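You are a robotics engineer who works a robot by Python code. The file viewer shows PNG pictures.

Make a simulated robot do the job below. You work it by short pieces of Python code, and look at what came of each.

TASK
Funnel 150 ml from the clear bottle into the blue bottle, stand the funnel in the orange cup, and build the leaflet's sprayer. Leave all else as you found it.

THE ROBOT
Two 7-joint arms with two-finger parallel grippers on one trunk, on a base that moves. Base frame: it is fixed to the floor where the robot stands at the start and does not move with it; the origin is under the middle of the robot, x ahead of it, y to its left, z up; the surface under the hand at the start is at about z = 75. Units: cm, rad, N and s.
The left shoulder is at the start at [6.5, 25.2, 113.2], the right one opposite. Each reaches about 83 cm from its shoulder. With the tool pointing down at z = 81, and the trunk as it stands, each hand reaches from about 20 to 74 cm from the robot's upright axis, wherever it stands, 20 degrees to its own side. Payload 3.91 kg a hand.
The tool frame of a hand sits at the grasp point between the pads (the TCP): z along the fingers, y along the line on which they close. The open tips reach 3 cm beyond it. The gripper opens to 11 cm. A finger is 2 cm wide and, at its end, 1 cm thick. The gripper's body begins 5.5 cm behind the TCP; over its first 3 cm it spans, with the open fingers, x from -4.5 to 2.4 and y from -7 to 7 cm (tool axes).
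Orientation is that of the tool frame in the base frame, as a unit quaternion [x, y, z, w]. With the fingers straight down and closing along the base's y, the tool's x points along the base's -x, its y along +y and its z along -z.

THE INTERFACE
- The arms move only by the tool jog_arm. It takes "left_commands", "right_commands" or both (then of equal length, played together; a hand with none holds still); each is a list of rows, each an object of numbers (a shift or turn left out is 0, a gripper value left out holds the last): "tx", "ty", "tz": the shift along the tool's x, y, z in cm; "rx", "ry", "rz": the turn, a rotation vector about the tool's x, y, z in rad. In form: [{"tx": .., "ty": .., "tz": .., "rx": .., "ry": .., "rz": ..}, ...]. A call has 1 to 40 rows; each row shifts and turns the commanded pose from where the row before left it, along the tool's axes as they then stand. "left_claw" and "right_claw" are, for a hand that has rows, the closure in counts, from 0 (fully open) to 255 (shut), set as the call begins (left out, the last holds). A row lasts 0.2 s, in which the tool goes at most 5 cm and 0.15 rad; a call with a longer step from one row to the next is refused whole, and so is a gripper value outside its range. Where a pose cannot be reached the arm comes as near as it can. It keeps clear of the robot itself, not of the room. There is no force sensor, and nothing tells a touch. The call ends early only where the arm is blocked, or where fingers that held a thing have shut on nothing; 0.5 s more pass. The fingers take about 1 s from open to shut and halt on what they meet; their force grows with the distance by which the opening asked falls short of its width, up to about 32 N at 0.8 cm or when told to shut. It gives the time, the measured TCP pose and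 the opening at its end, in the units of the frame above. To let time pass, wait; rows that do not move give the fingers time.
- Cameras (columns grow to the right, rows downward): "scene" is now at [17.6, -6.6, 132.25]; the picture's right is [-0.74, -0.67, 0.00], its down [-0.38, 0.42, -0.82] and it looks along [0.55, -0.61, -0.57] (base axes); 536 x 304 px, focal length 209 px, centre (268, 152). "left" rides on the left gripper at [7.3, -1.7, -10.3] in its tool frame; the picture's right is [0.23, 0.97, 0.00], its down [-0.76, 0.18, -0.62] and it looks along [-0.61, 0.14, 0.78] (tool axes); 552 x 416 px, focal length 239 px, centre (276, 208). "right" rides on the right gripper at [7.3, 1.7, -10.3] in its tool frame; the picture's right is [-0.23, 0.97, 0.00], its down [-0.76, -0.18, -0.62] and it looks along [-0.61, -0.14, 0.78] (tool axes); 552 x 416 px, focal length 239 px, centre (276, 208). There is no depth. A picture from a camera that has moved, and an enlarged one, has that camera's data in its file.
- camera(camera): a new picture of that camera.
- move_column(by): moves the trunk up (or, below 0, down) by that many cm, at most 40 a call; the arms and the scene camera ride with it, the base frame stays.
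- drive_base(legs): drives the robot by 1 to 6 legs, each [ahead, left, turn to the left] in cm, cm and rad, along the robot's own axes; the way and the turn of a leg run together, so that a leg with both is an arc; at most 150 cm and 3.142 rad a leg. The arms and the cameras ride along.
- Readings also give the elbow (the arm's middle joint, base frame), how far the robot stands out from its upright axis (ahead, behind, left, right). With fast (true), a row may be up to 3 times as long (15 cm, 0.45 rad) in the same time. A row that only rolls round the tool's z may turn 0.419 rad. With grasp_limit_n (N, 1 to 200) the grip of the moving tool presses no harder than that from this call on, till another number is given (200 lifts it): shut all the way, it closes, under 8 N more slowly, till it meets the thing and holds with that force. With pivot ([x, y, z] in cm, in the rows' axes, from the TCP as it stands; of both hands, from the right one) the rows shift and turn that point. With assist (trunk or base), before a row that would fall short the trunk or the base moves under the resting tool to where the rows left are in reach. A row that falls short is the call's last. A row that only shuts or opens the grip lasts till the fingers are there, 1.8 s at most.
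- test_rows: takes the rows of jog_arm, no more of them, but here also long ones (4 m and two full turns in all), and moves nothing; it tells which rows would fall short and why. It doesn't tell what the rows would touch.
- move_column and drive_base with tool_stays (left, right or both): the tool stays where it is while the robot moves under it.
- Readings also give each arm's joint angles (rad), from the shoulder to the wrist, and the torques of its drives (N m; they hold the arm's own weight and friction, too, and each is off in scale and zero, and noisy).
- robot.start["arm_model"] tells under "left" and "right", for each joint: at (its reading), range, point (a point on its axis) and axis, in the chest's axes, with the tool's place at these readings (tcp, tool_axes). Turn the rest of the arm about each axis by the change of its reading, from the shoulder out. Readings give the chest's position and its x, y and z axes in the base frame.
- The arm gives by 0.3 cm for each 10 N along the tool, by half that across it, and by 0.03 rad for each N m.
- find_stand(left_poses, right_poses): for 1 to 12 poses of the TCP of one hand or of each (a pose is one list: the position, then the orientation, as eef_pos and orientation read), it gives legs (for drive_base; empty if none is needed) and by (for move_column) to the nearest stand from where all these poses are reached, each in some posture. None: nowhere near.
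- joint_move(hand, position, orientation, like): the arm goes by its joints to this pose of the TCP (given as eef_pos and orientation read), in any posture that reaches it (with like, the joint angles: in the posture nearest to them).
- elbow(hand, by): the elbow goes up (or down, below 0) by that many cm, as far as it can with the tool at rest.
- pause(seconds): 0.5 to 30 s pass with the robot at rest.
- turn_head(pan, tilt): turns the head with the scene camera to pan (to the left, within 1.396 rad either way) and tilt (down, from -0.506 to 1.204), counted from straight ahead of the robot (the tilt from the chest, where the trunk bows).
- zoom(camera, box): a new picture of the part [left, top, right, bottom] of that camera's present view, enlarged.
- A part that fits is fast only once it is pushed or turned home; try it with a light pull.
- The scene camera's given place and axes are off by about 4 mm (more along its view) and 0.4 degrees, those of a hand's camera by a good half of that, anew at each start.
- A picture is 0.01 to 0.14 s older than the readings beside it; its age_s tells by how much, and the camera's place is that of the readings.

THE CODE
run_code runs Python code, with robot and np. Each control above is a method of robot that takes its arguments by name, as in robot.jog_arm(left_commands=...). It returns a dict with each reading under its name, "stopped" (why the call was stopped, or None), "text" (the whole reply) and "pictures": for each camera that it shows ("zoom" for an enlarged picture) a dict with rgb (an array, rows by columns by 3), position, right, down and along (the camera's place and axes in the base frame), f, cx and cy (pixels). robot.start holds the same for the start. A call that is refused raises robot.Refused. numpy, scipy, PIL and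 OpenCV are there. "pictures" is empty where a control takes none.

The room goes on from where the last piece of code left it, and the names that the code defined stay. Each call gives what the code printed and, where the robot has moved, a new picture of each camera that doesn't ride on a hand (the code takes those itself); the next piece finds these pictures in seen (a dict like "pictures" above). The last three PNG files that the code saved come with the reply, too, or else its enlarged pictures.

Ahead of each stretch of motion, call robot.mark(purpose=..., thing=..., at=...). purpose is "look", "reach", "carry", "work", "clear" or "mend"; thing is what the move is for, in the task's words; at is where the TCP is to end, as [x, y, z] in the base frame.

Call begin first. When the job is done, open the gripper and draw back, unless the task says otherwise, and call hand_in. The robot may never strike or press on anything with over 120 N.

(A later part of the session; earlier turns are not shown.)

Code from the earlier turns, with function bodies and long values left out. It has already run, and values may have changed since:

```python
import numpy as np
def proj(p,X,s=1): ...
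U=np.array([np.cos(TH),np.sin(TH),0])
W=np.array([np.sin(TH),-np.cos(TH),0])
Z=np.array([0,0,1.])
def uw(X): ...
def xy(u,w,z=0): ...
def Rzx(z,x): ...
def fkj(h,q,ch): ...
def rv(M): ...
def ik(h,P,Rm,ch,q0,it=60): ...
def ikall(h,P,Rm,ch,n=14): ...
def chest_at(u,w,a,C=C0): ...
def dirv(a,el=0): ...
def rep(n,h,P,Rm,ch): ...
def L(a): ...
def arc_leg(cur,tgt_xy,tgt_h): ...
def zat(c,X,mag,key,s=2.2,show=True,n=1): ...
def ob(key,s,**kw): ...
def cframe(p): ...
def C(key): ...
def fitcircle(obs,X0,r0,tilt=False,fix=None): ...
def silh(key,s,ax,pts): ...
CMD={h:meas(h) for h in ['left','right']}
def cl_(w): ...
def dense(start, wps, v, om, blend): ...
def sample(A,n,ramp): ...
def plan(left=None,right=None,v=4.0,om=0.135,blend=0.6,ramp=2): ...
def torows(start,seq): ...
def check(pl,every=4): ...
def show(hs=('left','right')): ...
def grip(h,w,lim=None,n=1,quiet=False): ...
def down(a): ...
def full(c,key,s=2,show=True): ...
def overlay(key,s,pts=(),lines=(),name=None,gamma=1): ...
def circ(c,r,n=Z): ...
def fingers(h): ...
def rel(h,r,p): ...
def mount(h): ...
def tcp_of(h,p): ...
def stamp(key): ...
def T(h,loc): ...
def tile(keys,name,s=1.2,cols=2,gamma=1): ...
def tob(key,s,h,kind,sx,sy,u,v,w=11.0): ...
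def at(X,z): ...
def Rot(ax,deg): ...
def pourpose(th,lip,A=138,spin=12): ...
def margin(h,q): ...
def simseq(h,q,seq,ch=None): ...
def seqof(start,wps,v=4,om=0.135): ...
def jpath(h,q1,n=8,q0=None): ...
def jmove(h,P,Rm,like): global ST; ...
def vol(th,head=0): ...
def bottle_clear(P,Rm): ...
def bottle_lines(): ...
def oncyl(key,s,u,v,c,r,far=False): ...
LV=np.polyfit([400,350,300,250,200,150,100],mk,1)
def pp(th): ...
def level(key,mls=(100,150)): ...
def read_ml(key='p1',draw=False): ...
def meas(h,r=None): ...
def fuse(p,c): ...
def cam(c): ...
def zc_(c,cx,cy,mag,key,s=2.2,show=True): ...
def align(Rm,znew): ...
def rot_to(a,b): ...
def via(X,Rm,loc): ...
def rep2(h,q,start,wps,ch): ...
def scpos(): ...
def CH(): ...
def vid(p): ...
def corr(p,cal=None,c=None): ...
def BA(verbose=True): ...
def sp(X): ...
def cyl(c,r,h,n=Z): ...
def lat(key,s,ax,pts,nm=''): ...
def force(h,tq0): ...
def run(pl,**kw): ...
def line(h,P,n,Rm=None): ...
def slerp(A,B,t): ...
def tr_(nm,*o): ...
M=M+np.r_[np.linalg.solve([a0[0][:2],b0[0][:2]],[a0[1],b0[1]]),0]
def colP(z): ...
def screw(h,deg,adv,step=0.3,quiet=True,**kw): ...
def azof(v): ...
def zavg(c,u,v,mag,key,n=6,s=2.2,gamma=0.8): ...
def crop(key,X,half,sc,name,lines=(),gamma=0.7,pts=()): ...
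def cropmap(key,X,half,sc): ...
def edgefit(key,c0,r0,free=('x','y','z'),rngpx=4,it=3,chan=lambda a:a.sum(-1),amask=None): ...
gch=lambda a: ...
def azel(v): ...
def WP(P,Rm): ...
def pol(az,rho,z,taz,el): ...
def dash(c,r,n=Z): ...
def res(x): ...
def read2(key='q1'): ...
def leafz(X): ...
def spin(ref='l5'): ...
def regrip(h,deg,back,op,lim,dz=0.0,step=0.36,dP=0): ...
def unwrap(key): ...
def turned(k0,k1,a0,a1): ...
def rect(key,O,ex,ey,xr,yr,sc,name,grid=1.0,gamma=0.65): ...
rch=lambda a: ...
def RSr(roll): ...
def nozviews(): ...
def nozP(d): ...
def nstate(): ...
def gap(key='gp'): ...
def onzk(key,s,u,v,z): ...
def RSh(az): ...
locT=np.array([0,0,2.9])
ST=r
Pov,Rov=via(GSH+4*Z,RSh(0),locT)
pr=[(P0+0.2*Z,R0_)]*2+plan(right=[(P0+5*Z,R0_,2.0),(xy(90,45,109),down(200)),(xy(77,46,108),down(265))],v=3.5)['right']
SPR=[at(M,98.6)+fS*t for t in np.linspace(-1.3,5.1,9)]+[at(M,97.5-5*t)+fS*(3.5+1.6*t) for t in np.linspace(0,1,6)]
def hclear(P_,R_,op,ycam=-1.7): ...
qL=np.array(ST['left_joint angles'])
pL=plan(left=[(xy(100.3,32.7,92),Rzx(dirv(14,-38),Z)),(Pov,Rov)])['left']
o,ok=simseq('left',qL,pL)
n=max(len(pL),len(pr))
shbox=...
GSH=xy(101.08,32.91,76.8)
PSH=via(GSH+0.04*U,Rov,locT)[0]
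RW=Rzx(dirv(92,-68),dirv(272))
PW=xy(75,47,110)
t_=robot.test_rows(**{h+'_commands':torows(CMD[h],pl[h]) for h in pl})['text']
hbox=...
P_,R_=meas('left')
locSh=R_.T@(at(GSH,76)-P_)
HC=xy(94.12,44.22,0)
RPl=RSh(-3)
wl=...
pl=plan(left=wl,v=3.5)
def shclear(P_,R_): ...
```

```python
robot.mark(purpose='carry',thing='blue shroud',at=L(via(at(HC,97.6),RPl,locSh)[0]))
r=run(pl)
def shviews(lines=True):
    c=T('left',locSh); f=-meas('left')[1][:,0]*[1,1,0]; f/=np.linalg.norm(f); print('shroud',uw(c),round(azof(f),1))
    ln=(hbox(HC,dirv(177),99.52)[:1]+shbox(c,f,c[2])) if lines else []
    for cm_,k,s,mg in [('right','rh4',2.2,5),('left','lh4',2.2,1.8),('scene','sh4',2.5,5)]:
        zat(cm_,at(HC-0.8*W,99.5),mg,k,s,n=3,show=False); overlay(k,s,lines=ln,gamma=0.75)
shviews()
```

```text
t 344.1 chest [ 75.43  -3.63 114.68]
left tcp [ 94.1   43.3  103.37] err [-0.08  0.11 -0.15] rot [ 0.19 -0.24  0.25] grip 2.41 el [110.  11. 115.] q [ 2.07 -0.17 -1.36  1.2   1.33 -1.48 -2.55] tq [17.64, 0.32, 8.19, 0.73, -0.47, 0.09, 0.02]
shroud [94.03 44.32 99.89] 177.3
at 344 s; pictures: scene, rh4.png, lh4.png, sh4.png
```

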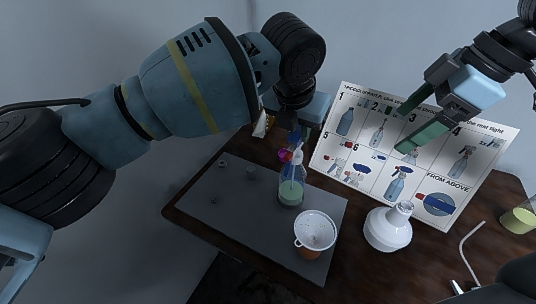

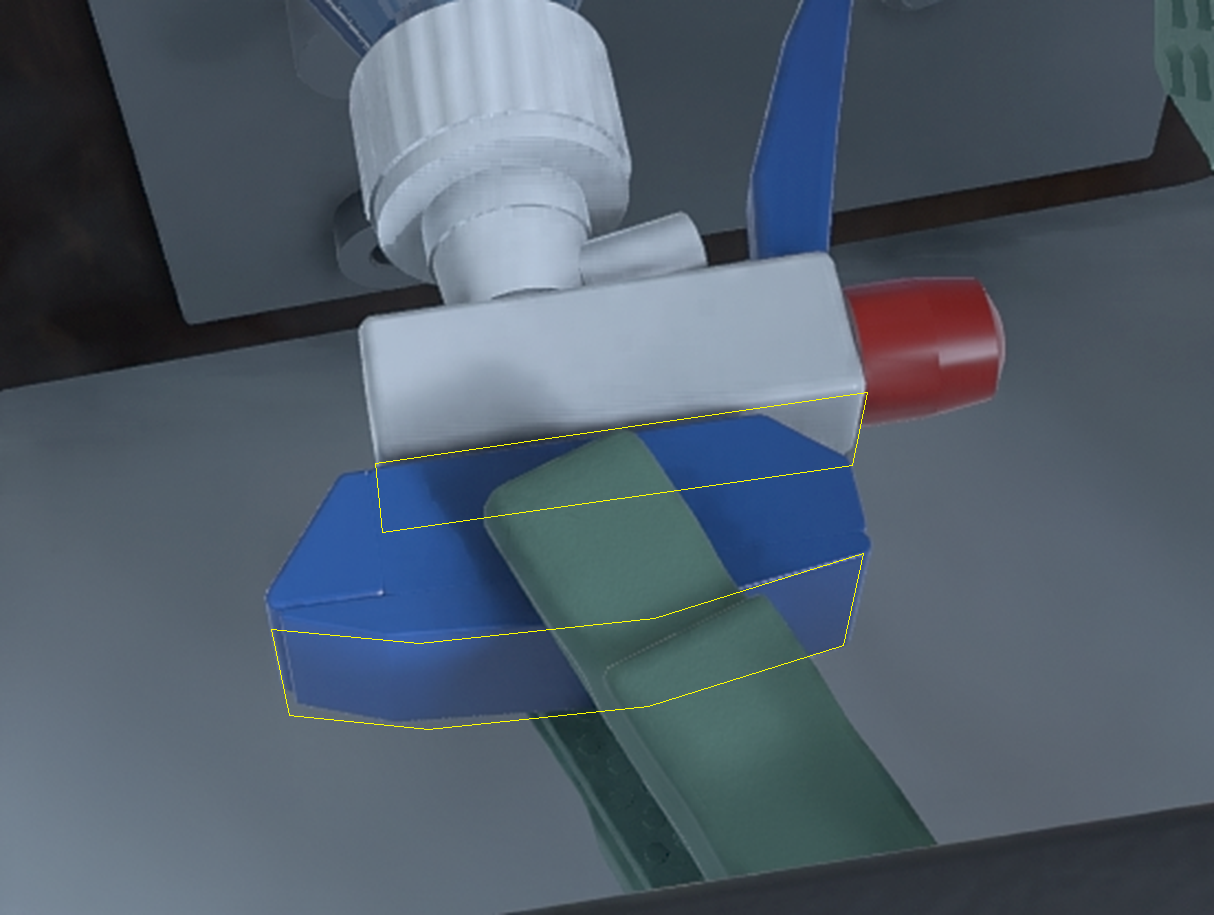

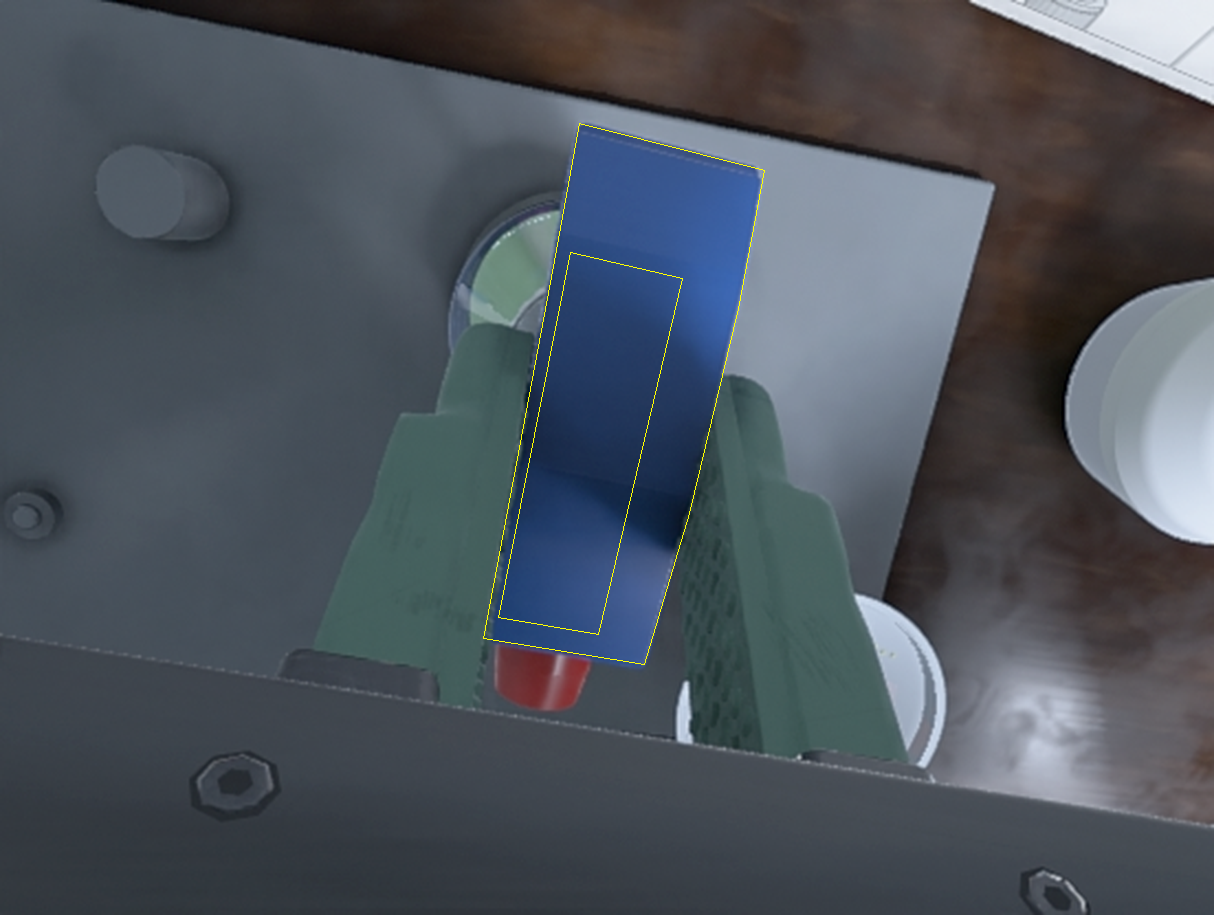

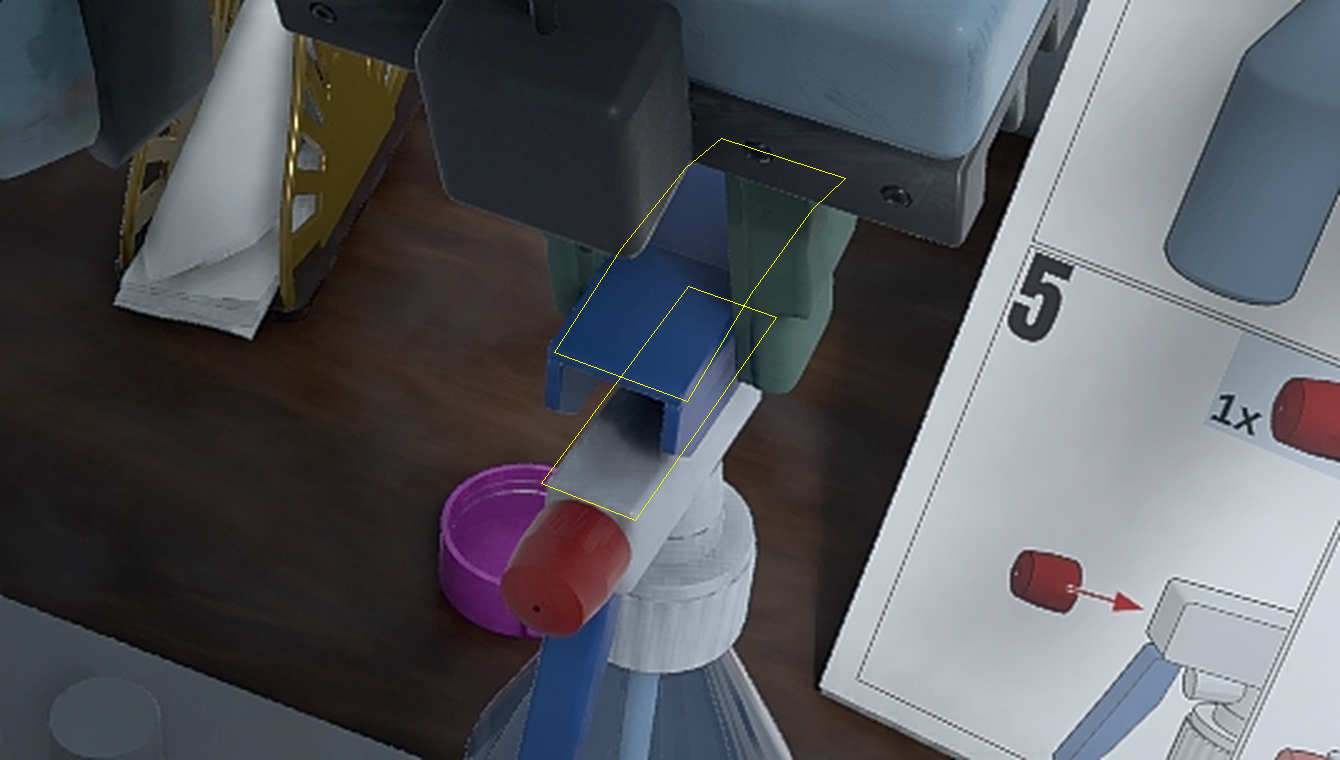

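```python
PSh0=CMD['left'][0]+0.02*U-0.02*W; zs0=99.89
def shP(z): return PSh0+(z-zs0)*Z
tqL=np.array(ST['left_joint torques'])
for z,n in [(99.0,3),(98.2,3),(97.8,2),(97.45,2)]:
    r=run({'left':line('left',shP(z),n)},quiet=True); F_=force('left',tqL); print(z,uw(T('left',locSh)),'F',F_)
    if F_[2]>3.0: break
shviews(False)
```

```text
99.0 [94.1  44.24 99.03] F [ 0.16 -0.38  0.64]
98.2 [94.01 44.27 98.22] F [-0.04  0.58 -0.46]
97.8 [94.11 44.23 97.9 ] F [-0.02  0.08 -0.05]
97.45 [94.11 44.25 97.76] F [0.51 0.45 5.78]
shroud [94.11 44.25 97.76] 176.9
at 348 s; pictures: scene, rh4.png, lh4.png, sh4.png
```

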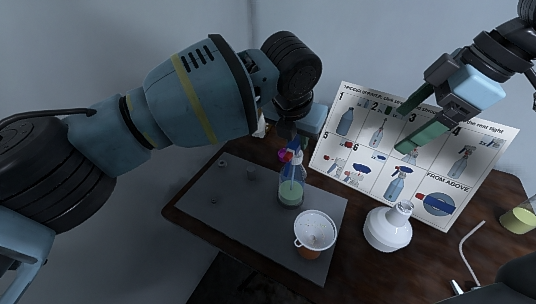

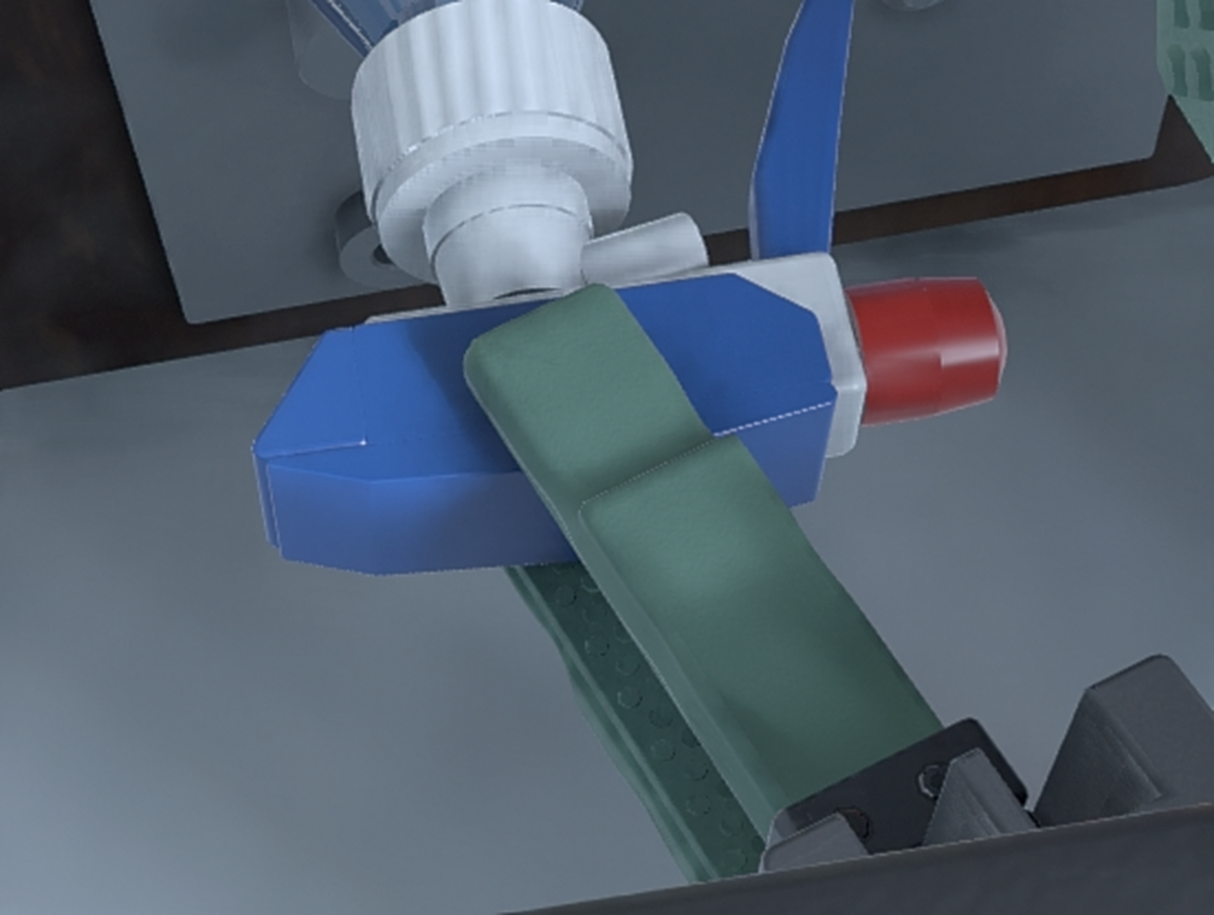

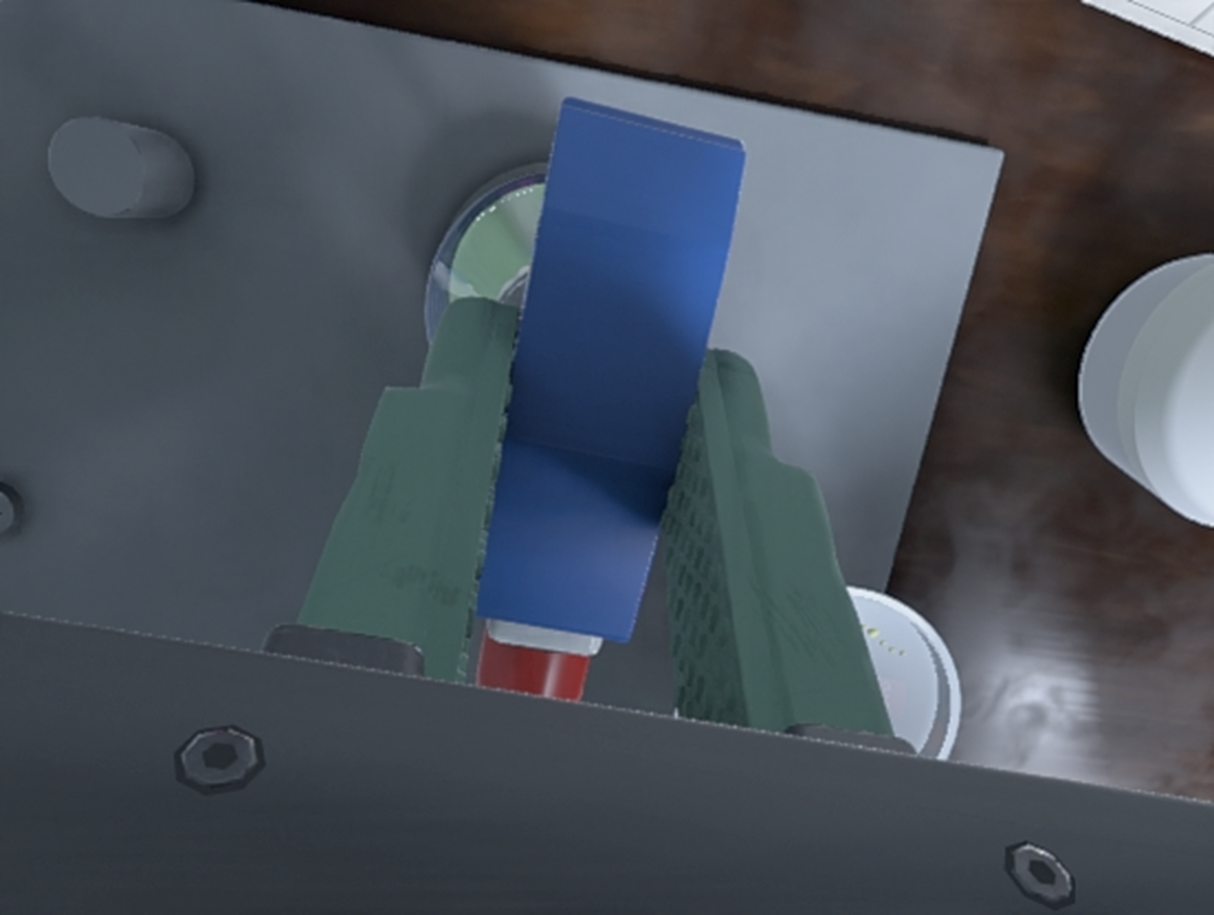

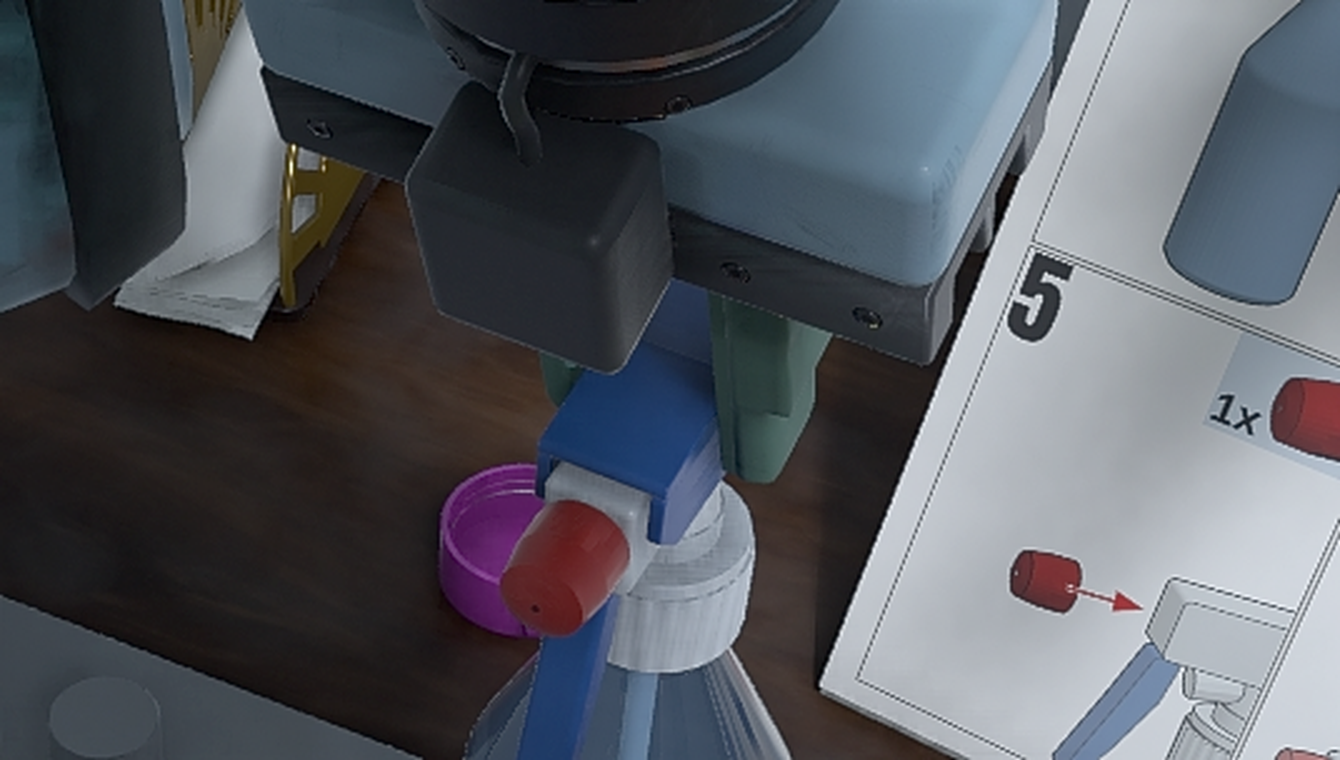

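```python
UVS=proj(cam('right'),at(HC-2.5*W,98.6))
zavg('right',UVS[0],UVS[1],6,'k0',n=2)
r=run({'left':line('left',shP(96.6),4)},quiet=True); F_=force('left',tqL); print(uw(T('left',locSh)),'F',F_,r['stopped']); show(['left'])
zavg('right',UVS[0],UVS[1],6,'k1',n=2); zat('scene',at(HC-0.8*W,99.5),5,'sh5',2.5,n=3,show=False); overlay('sh5',2.5,gamma=0.75)
```

```text
[94.07 44.2  97.73] F [ 1.18  1.13 20.  ] None
left tcp [ 94.14  43.16 101.2 ] err [-0.06 -0.01  0.96] rot [-0.2  -0.2  -0.16] grip 2.42 el [111.  11. 115.] q [ 2.04 -0.16 -1.4   1.22  1.32 -1.44 -2.55] tq [8.34, -1.75, 1.5, 0.13, 0.5, -1.09, 0.02]
at 349 s; pictures: scene, k0.png, k1.png, sh5.png
```

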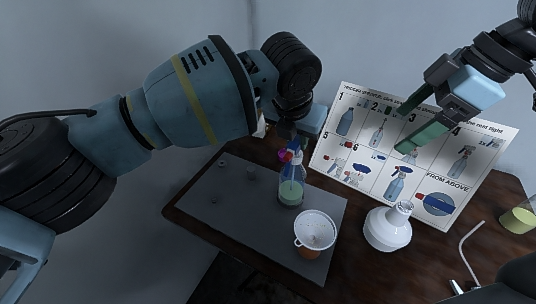

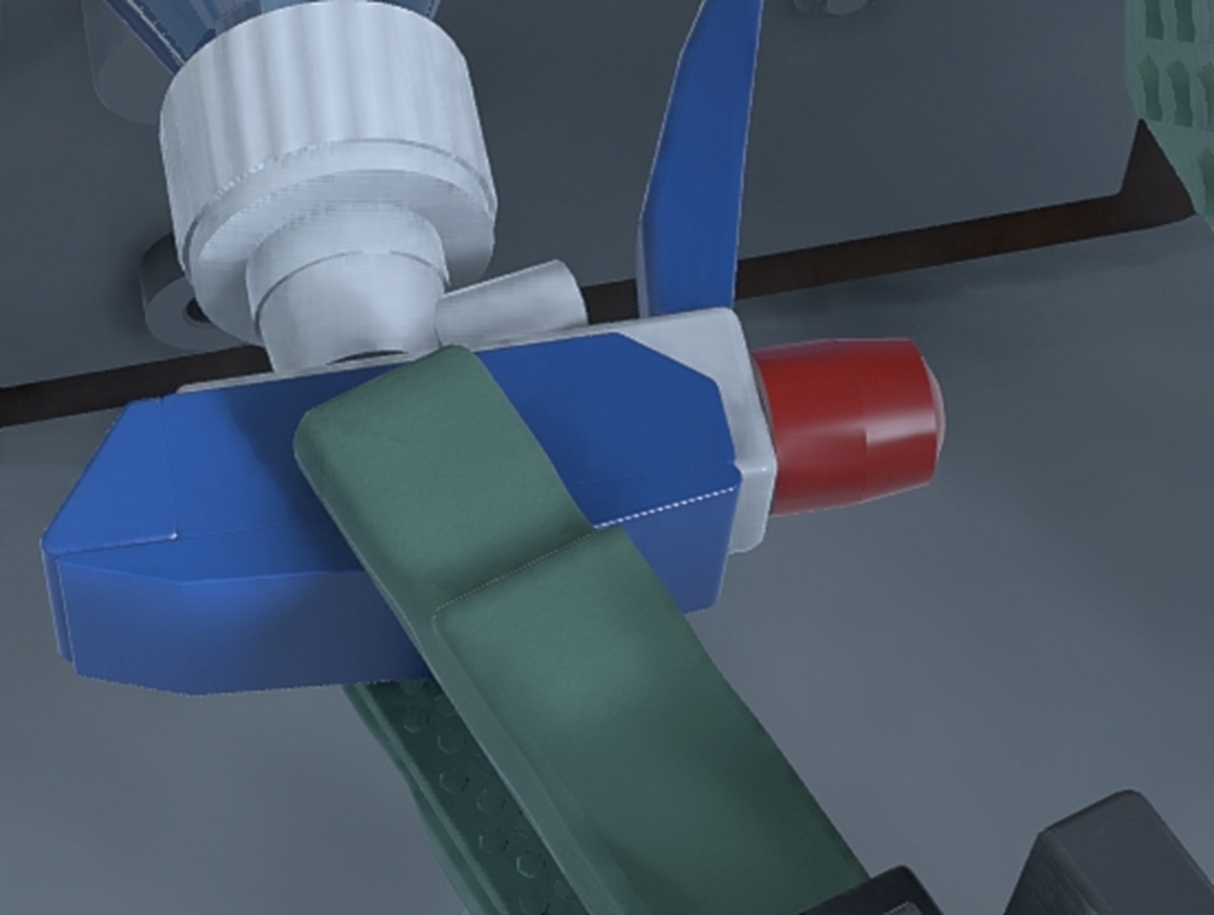

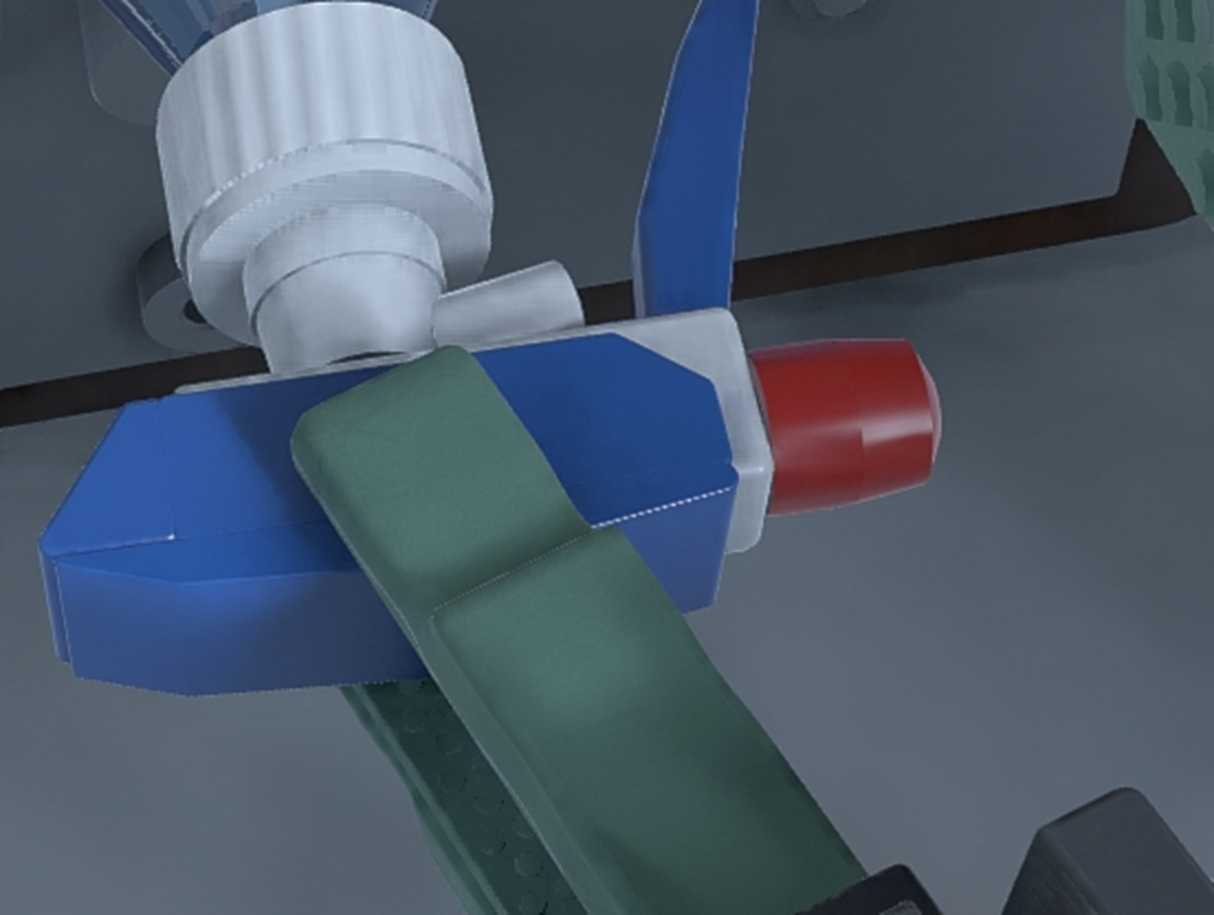

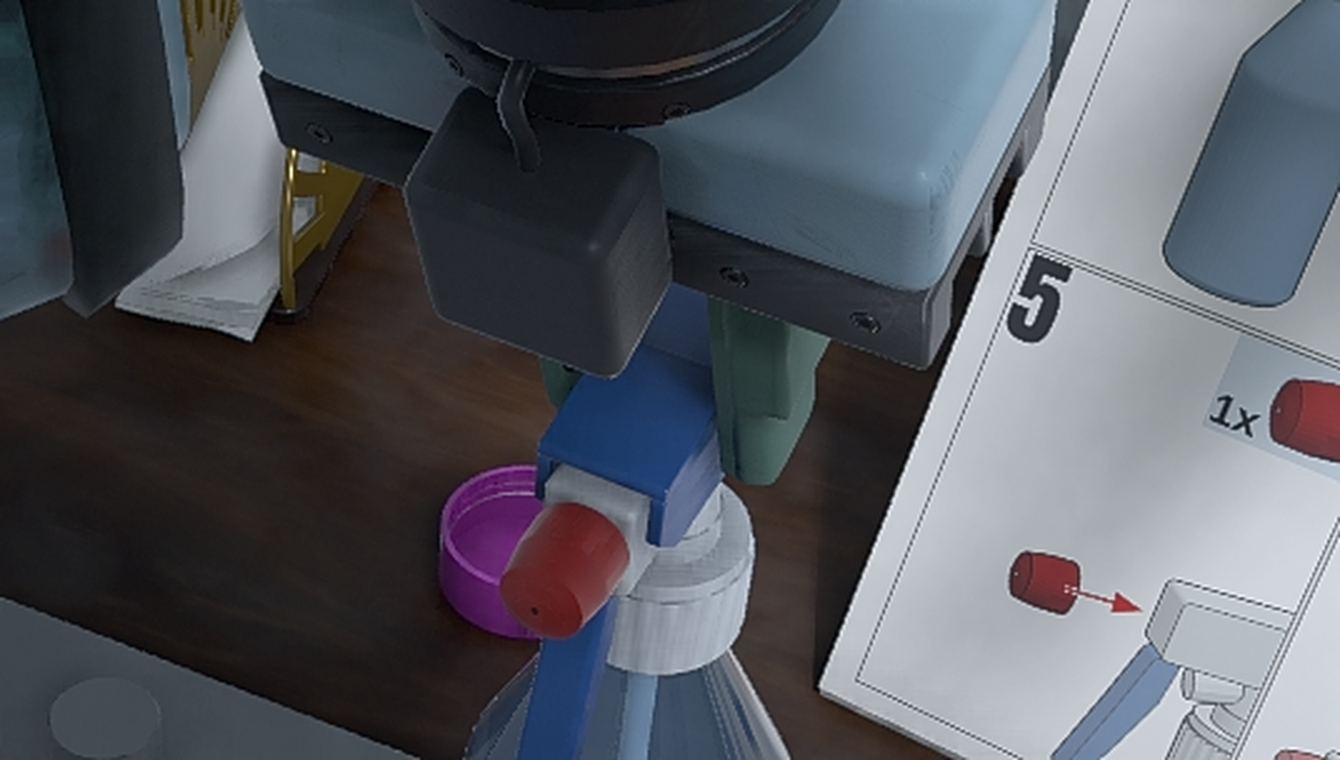

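```python
robot.mark(purpose='work',thing='blue shroud (light pull to check the click)',at=L(shP(98.3)))
r=run({'left':line('left',shP(98.35),4)},quiet=True); F_=force('left',tqL); print(uw(T('left',locSh)),'F',F_,r['stopped'])
zavg('right',UVS[0],UVS[1],6,'k2',n=2)
```

```text
[93.98 44.29 98.39] F [ 0.39  0.42 -1.96] None
at 350 s; pictures: scene, k2.png
```

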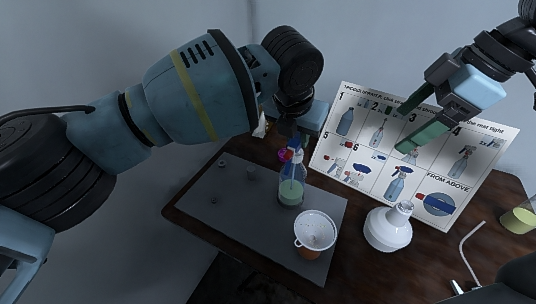

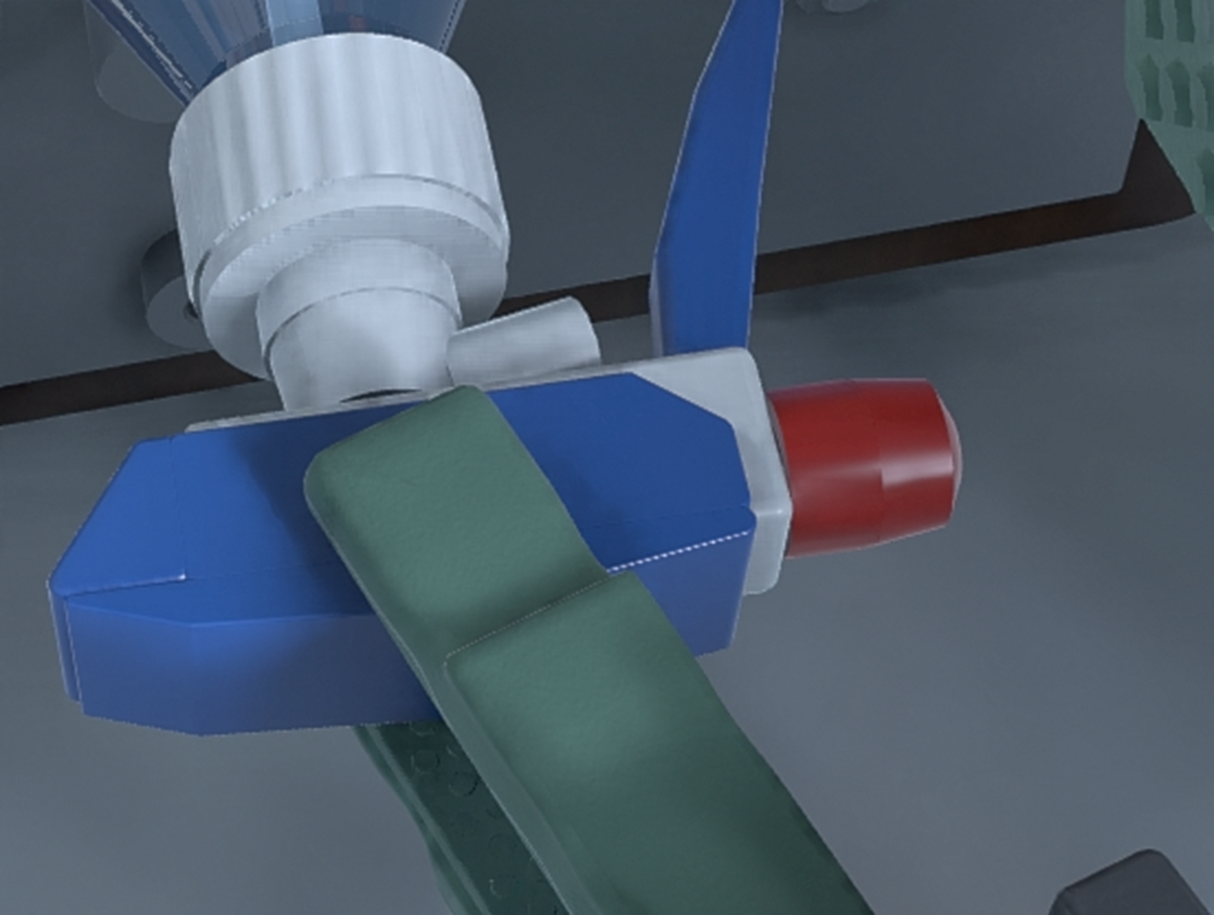

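```python
r=run({'left':line('left',shP(97.66),3)},quiet=True); print(uw(T('left',locSh)),force('left',tqL))
PEND=xy(107,33,108)
robot.mark(purpose='clear',thing='sprayer',at=L(PEND))
P0=CMD['left'][0]
pL=[CMD['left']]*2+plan(left=[(P0+4.5*Z-1.2*W,RPl,1.8),(PEND,RSh(12))],v=3.0)['left']
o,ok=simseq('left',np.array(ST['left_joint angles']),pL); print(ok,max(uw(x[1][3])[0] for x in o).round(1),[round(float(hclear(*x,11)),1) for x in pL])
t_=robot.test_rows(left_commands=torows(CMD['left'],pL))['text']; print(t_)
if t_.startswith('every') and max(uw(x[1][3])[0] for x in o)<122.5:
    r=run({'left':pL},gl=11,lim=200)
    zat('scene',at(M,89),2.6,'fin1',2.5,n=3,show=False); overlay('fin1',2.5,gamma=0.75)
    zat('right',at(M,92),2.2,'fin2',n=2); full('scene','fin0',2.5)
```

```text
[94.12 44.27 97.76] [ 0.02 -0.03 -1.09]
True 121.5 [4.5, 4.5, 4.5, 4.6, 5.2, 5.0, 4.2, 4.1, 4.8, 6.4, 8.0, 8.6]
every row is in reach
t 354.4 chest [ 75.48  -3.62 114.81]
left tcp [106.92  33.03 107.86] err [-0.08  0.03 -0.14] rot [ 0.15 -0.37 -0.16] grip 10.99 el [122.   2. 117.] q [ 2.1   0.26 -1.3   1.63  1.4  -1.62 -2.31] tq [18.1, -0.82, 9.13, -0.84, -0.4, -0.14, -0.06]
at 354 s; pictures: scene, fin1.png, fin2.png, fin0.png
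```

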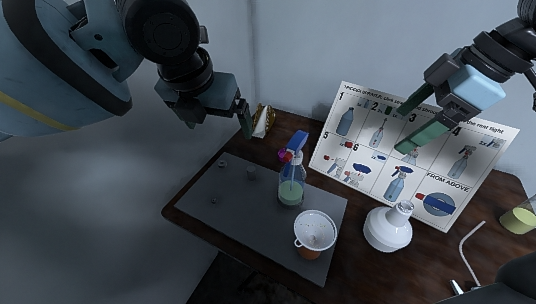

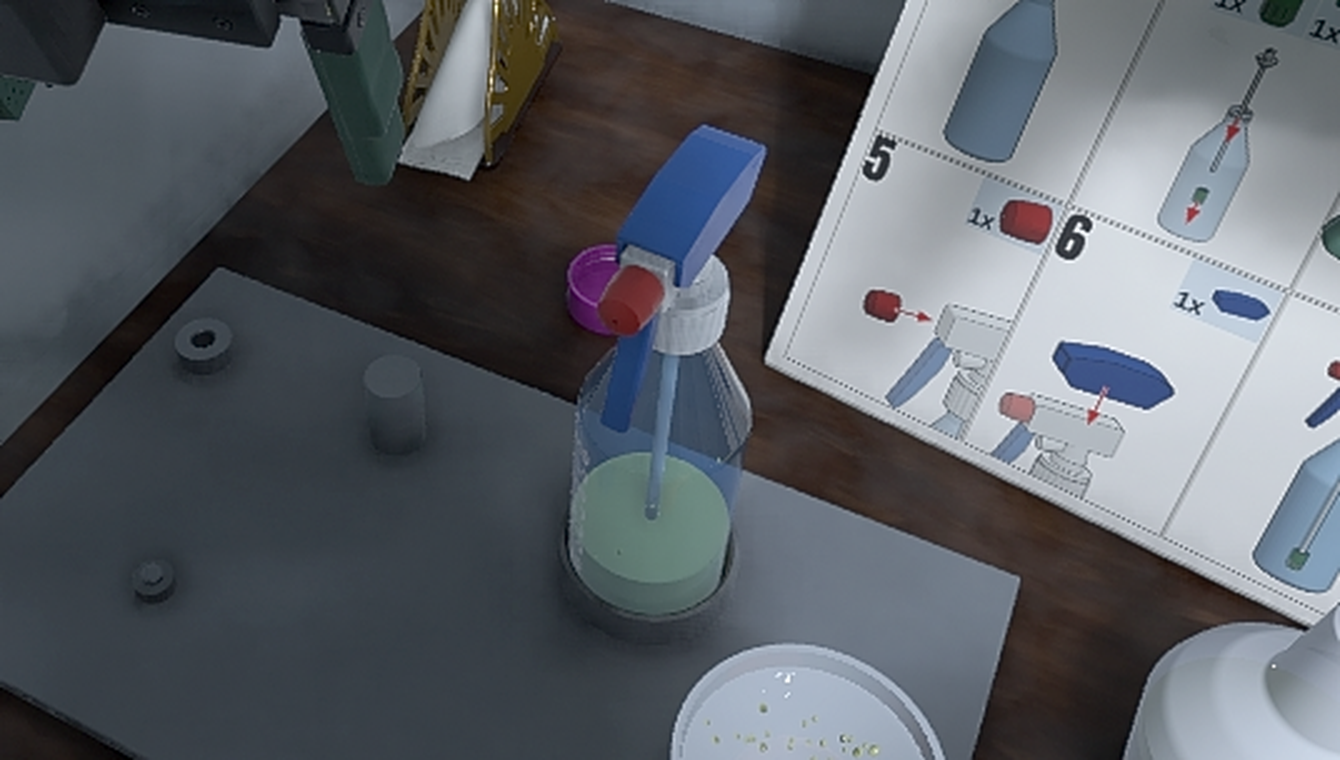

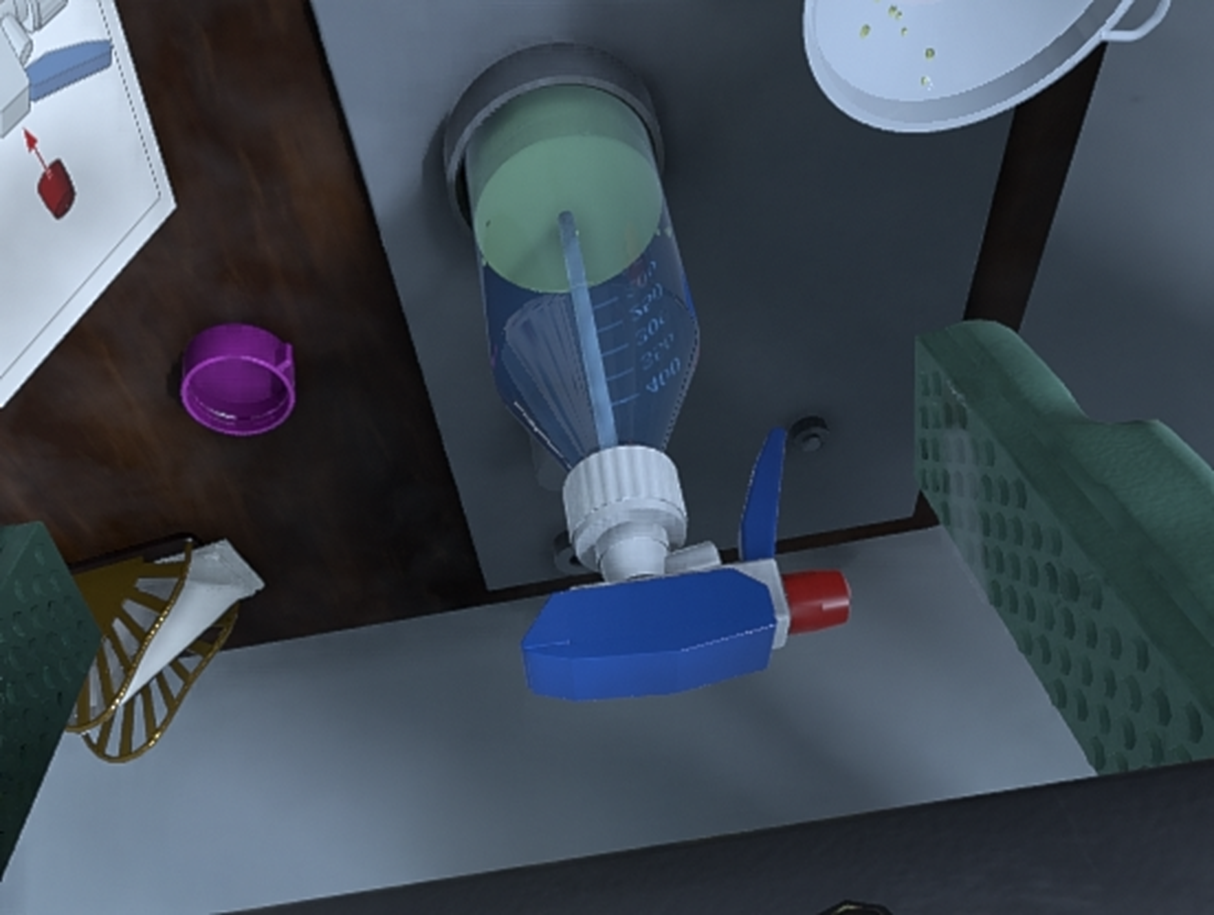

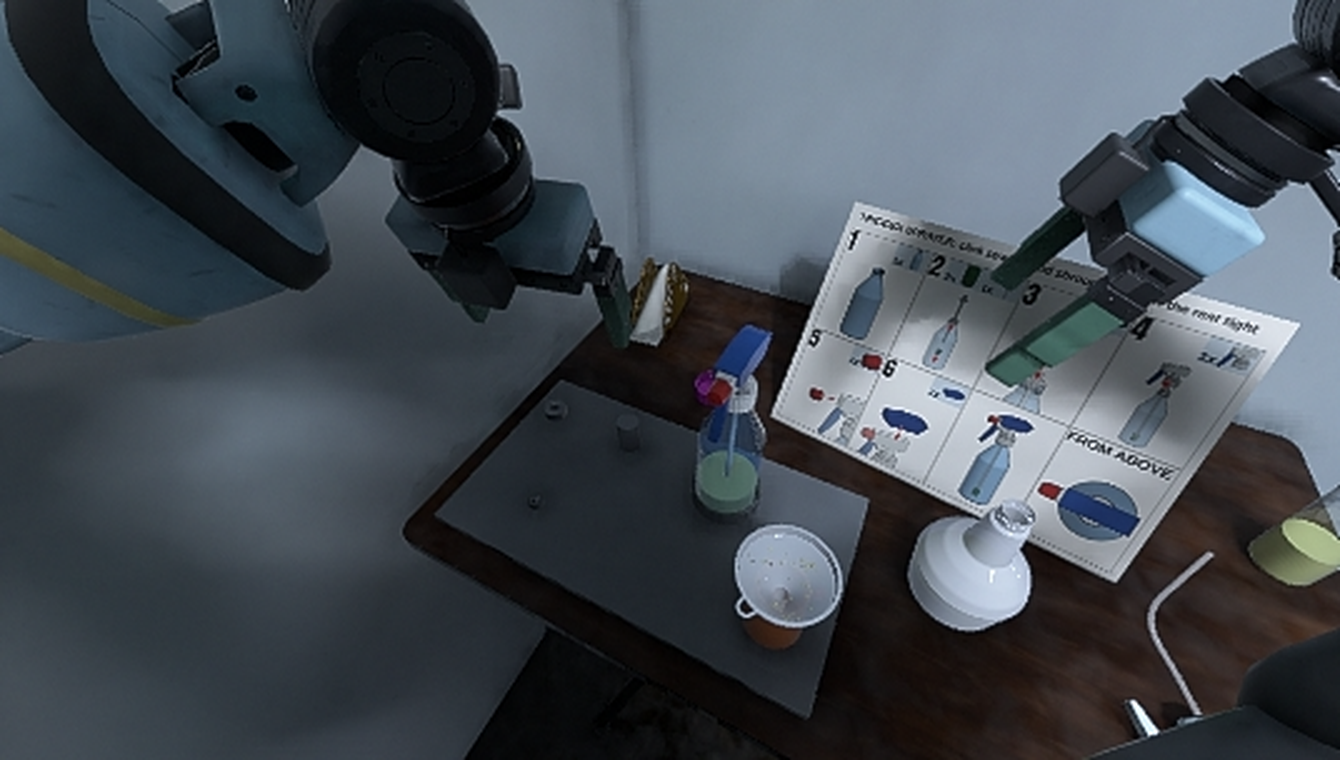

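```python
Xd=onzk('rg0',2.2,702,68,76.0); print('blob',uw(Xd))
zat('scene',xy(95,39,76),4,'d1',2.5,n=4,show=False); overlay('d1',2.5,gamma=0.6,lines=dash(Xd,1.0))
zat('right',xy(95,39,76),4,'d2',n=3,show=False); overlay('d2',2.2,gamma=0.6,lines=dash(Xd,1.0))
full('left','d3')
zat('scene',at(M,80.5),6,'d4',2.5,n=3,show=False); zat('right',at(M,80.5),6,'d5',n=3,show=False)
for k in ['d4','d5']:
    o=np.array(C(k)['position']); f=(M-o)*[1,1,0]; f/=np.linalg.norm(f)
    c_,r_,e_,n_=edgefit(k,at(HC,80.35),3.5,('z',),rngpx=6,chan=lambda a:a[...,1]-a[...,2],amask=lambda e:e@f>0.5); print(k,round((c_[2]-LV[1])/LV[0],1),round(e_,3))
```

```text
blob [97.89 40.6  76.  ]
d4 155.2 0.041
d5 152.5 0.102
at 354 s; pictures: d1.png, d2.png, d3.png
```

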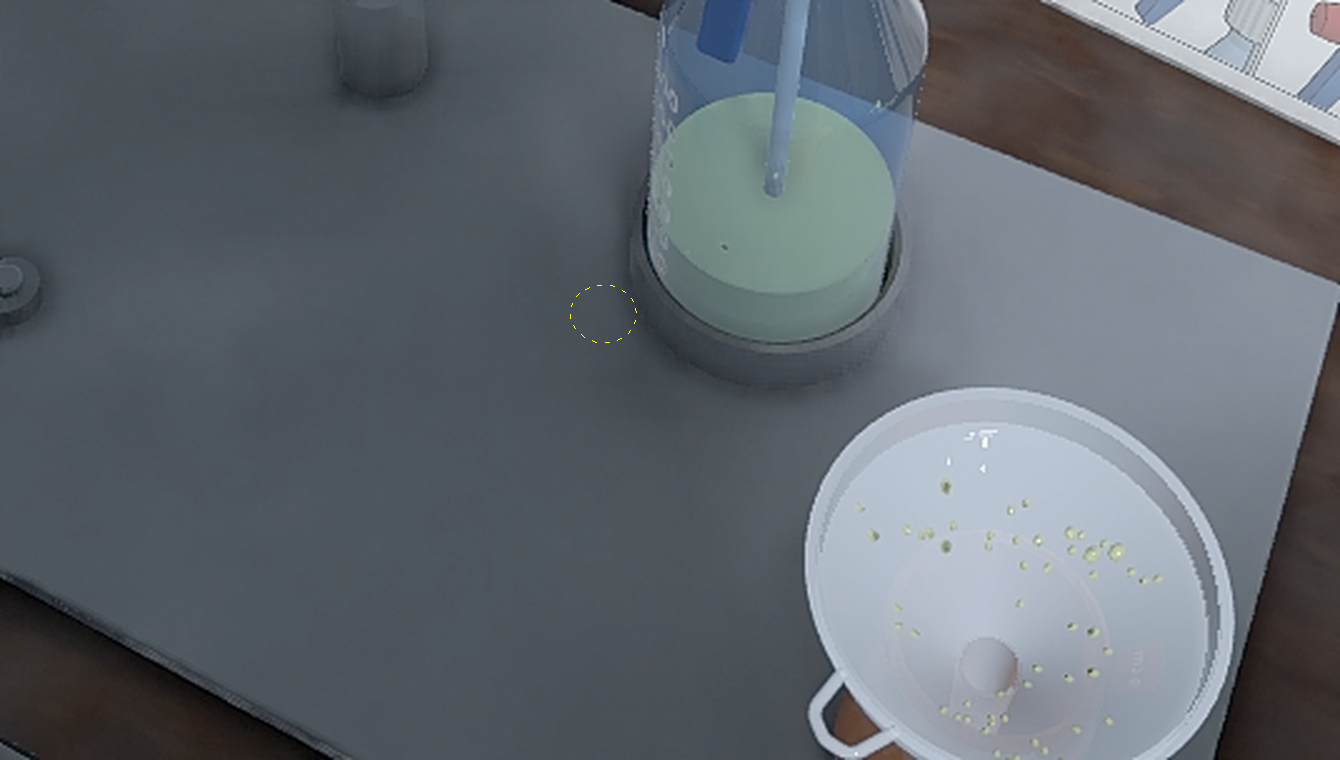

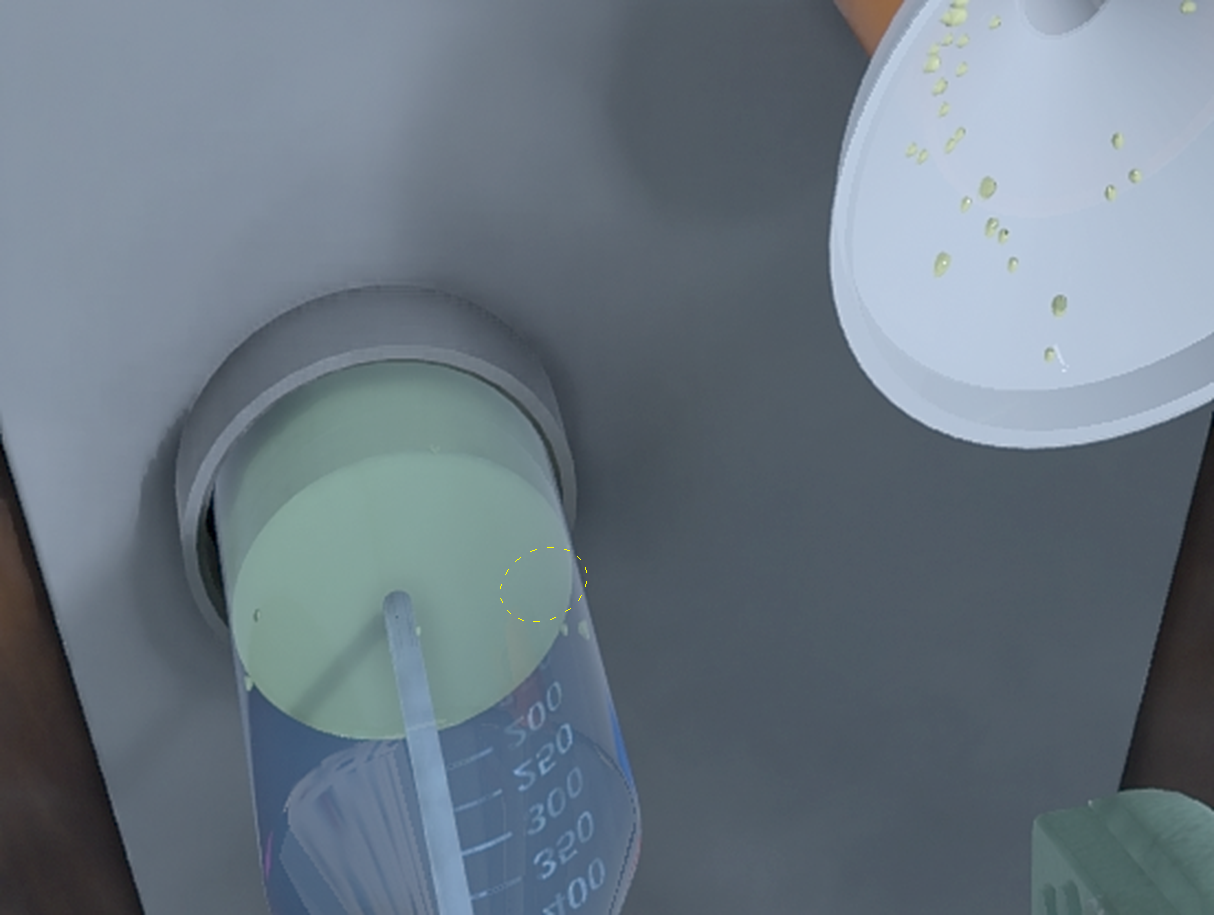

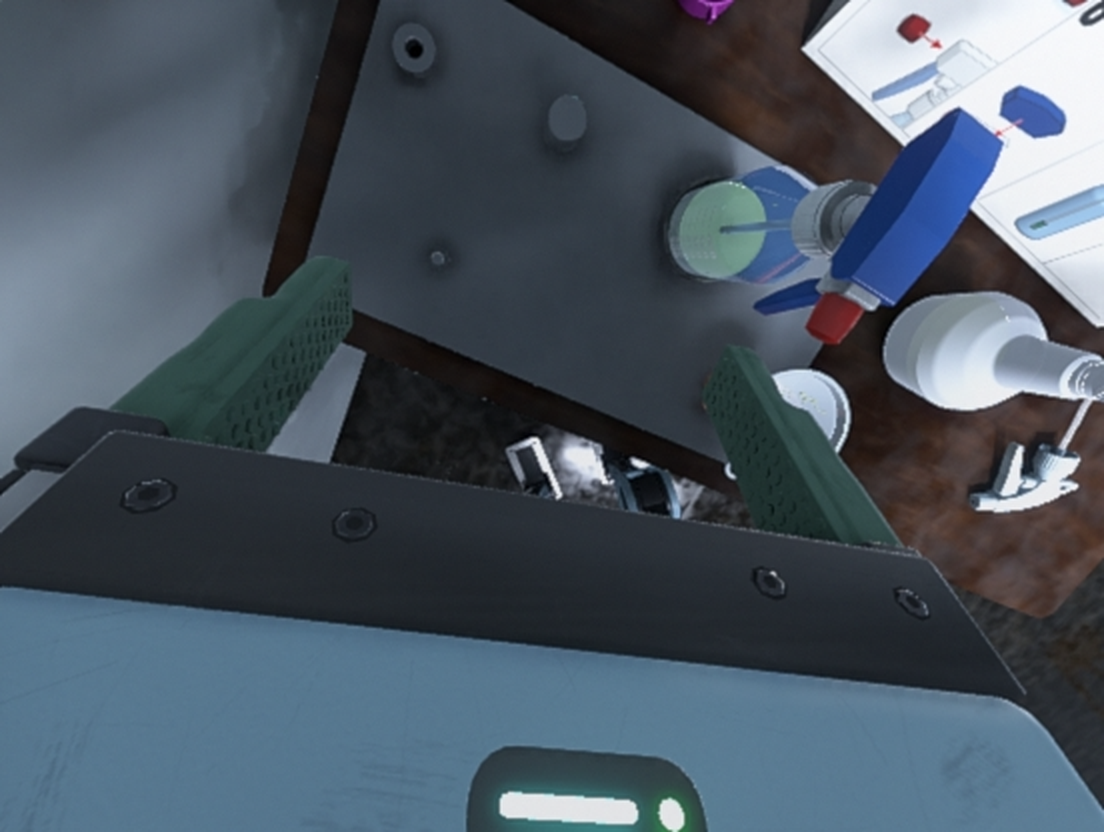

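Request:
hand_in()

```text
Handed in.
```

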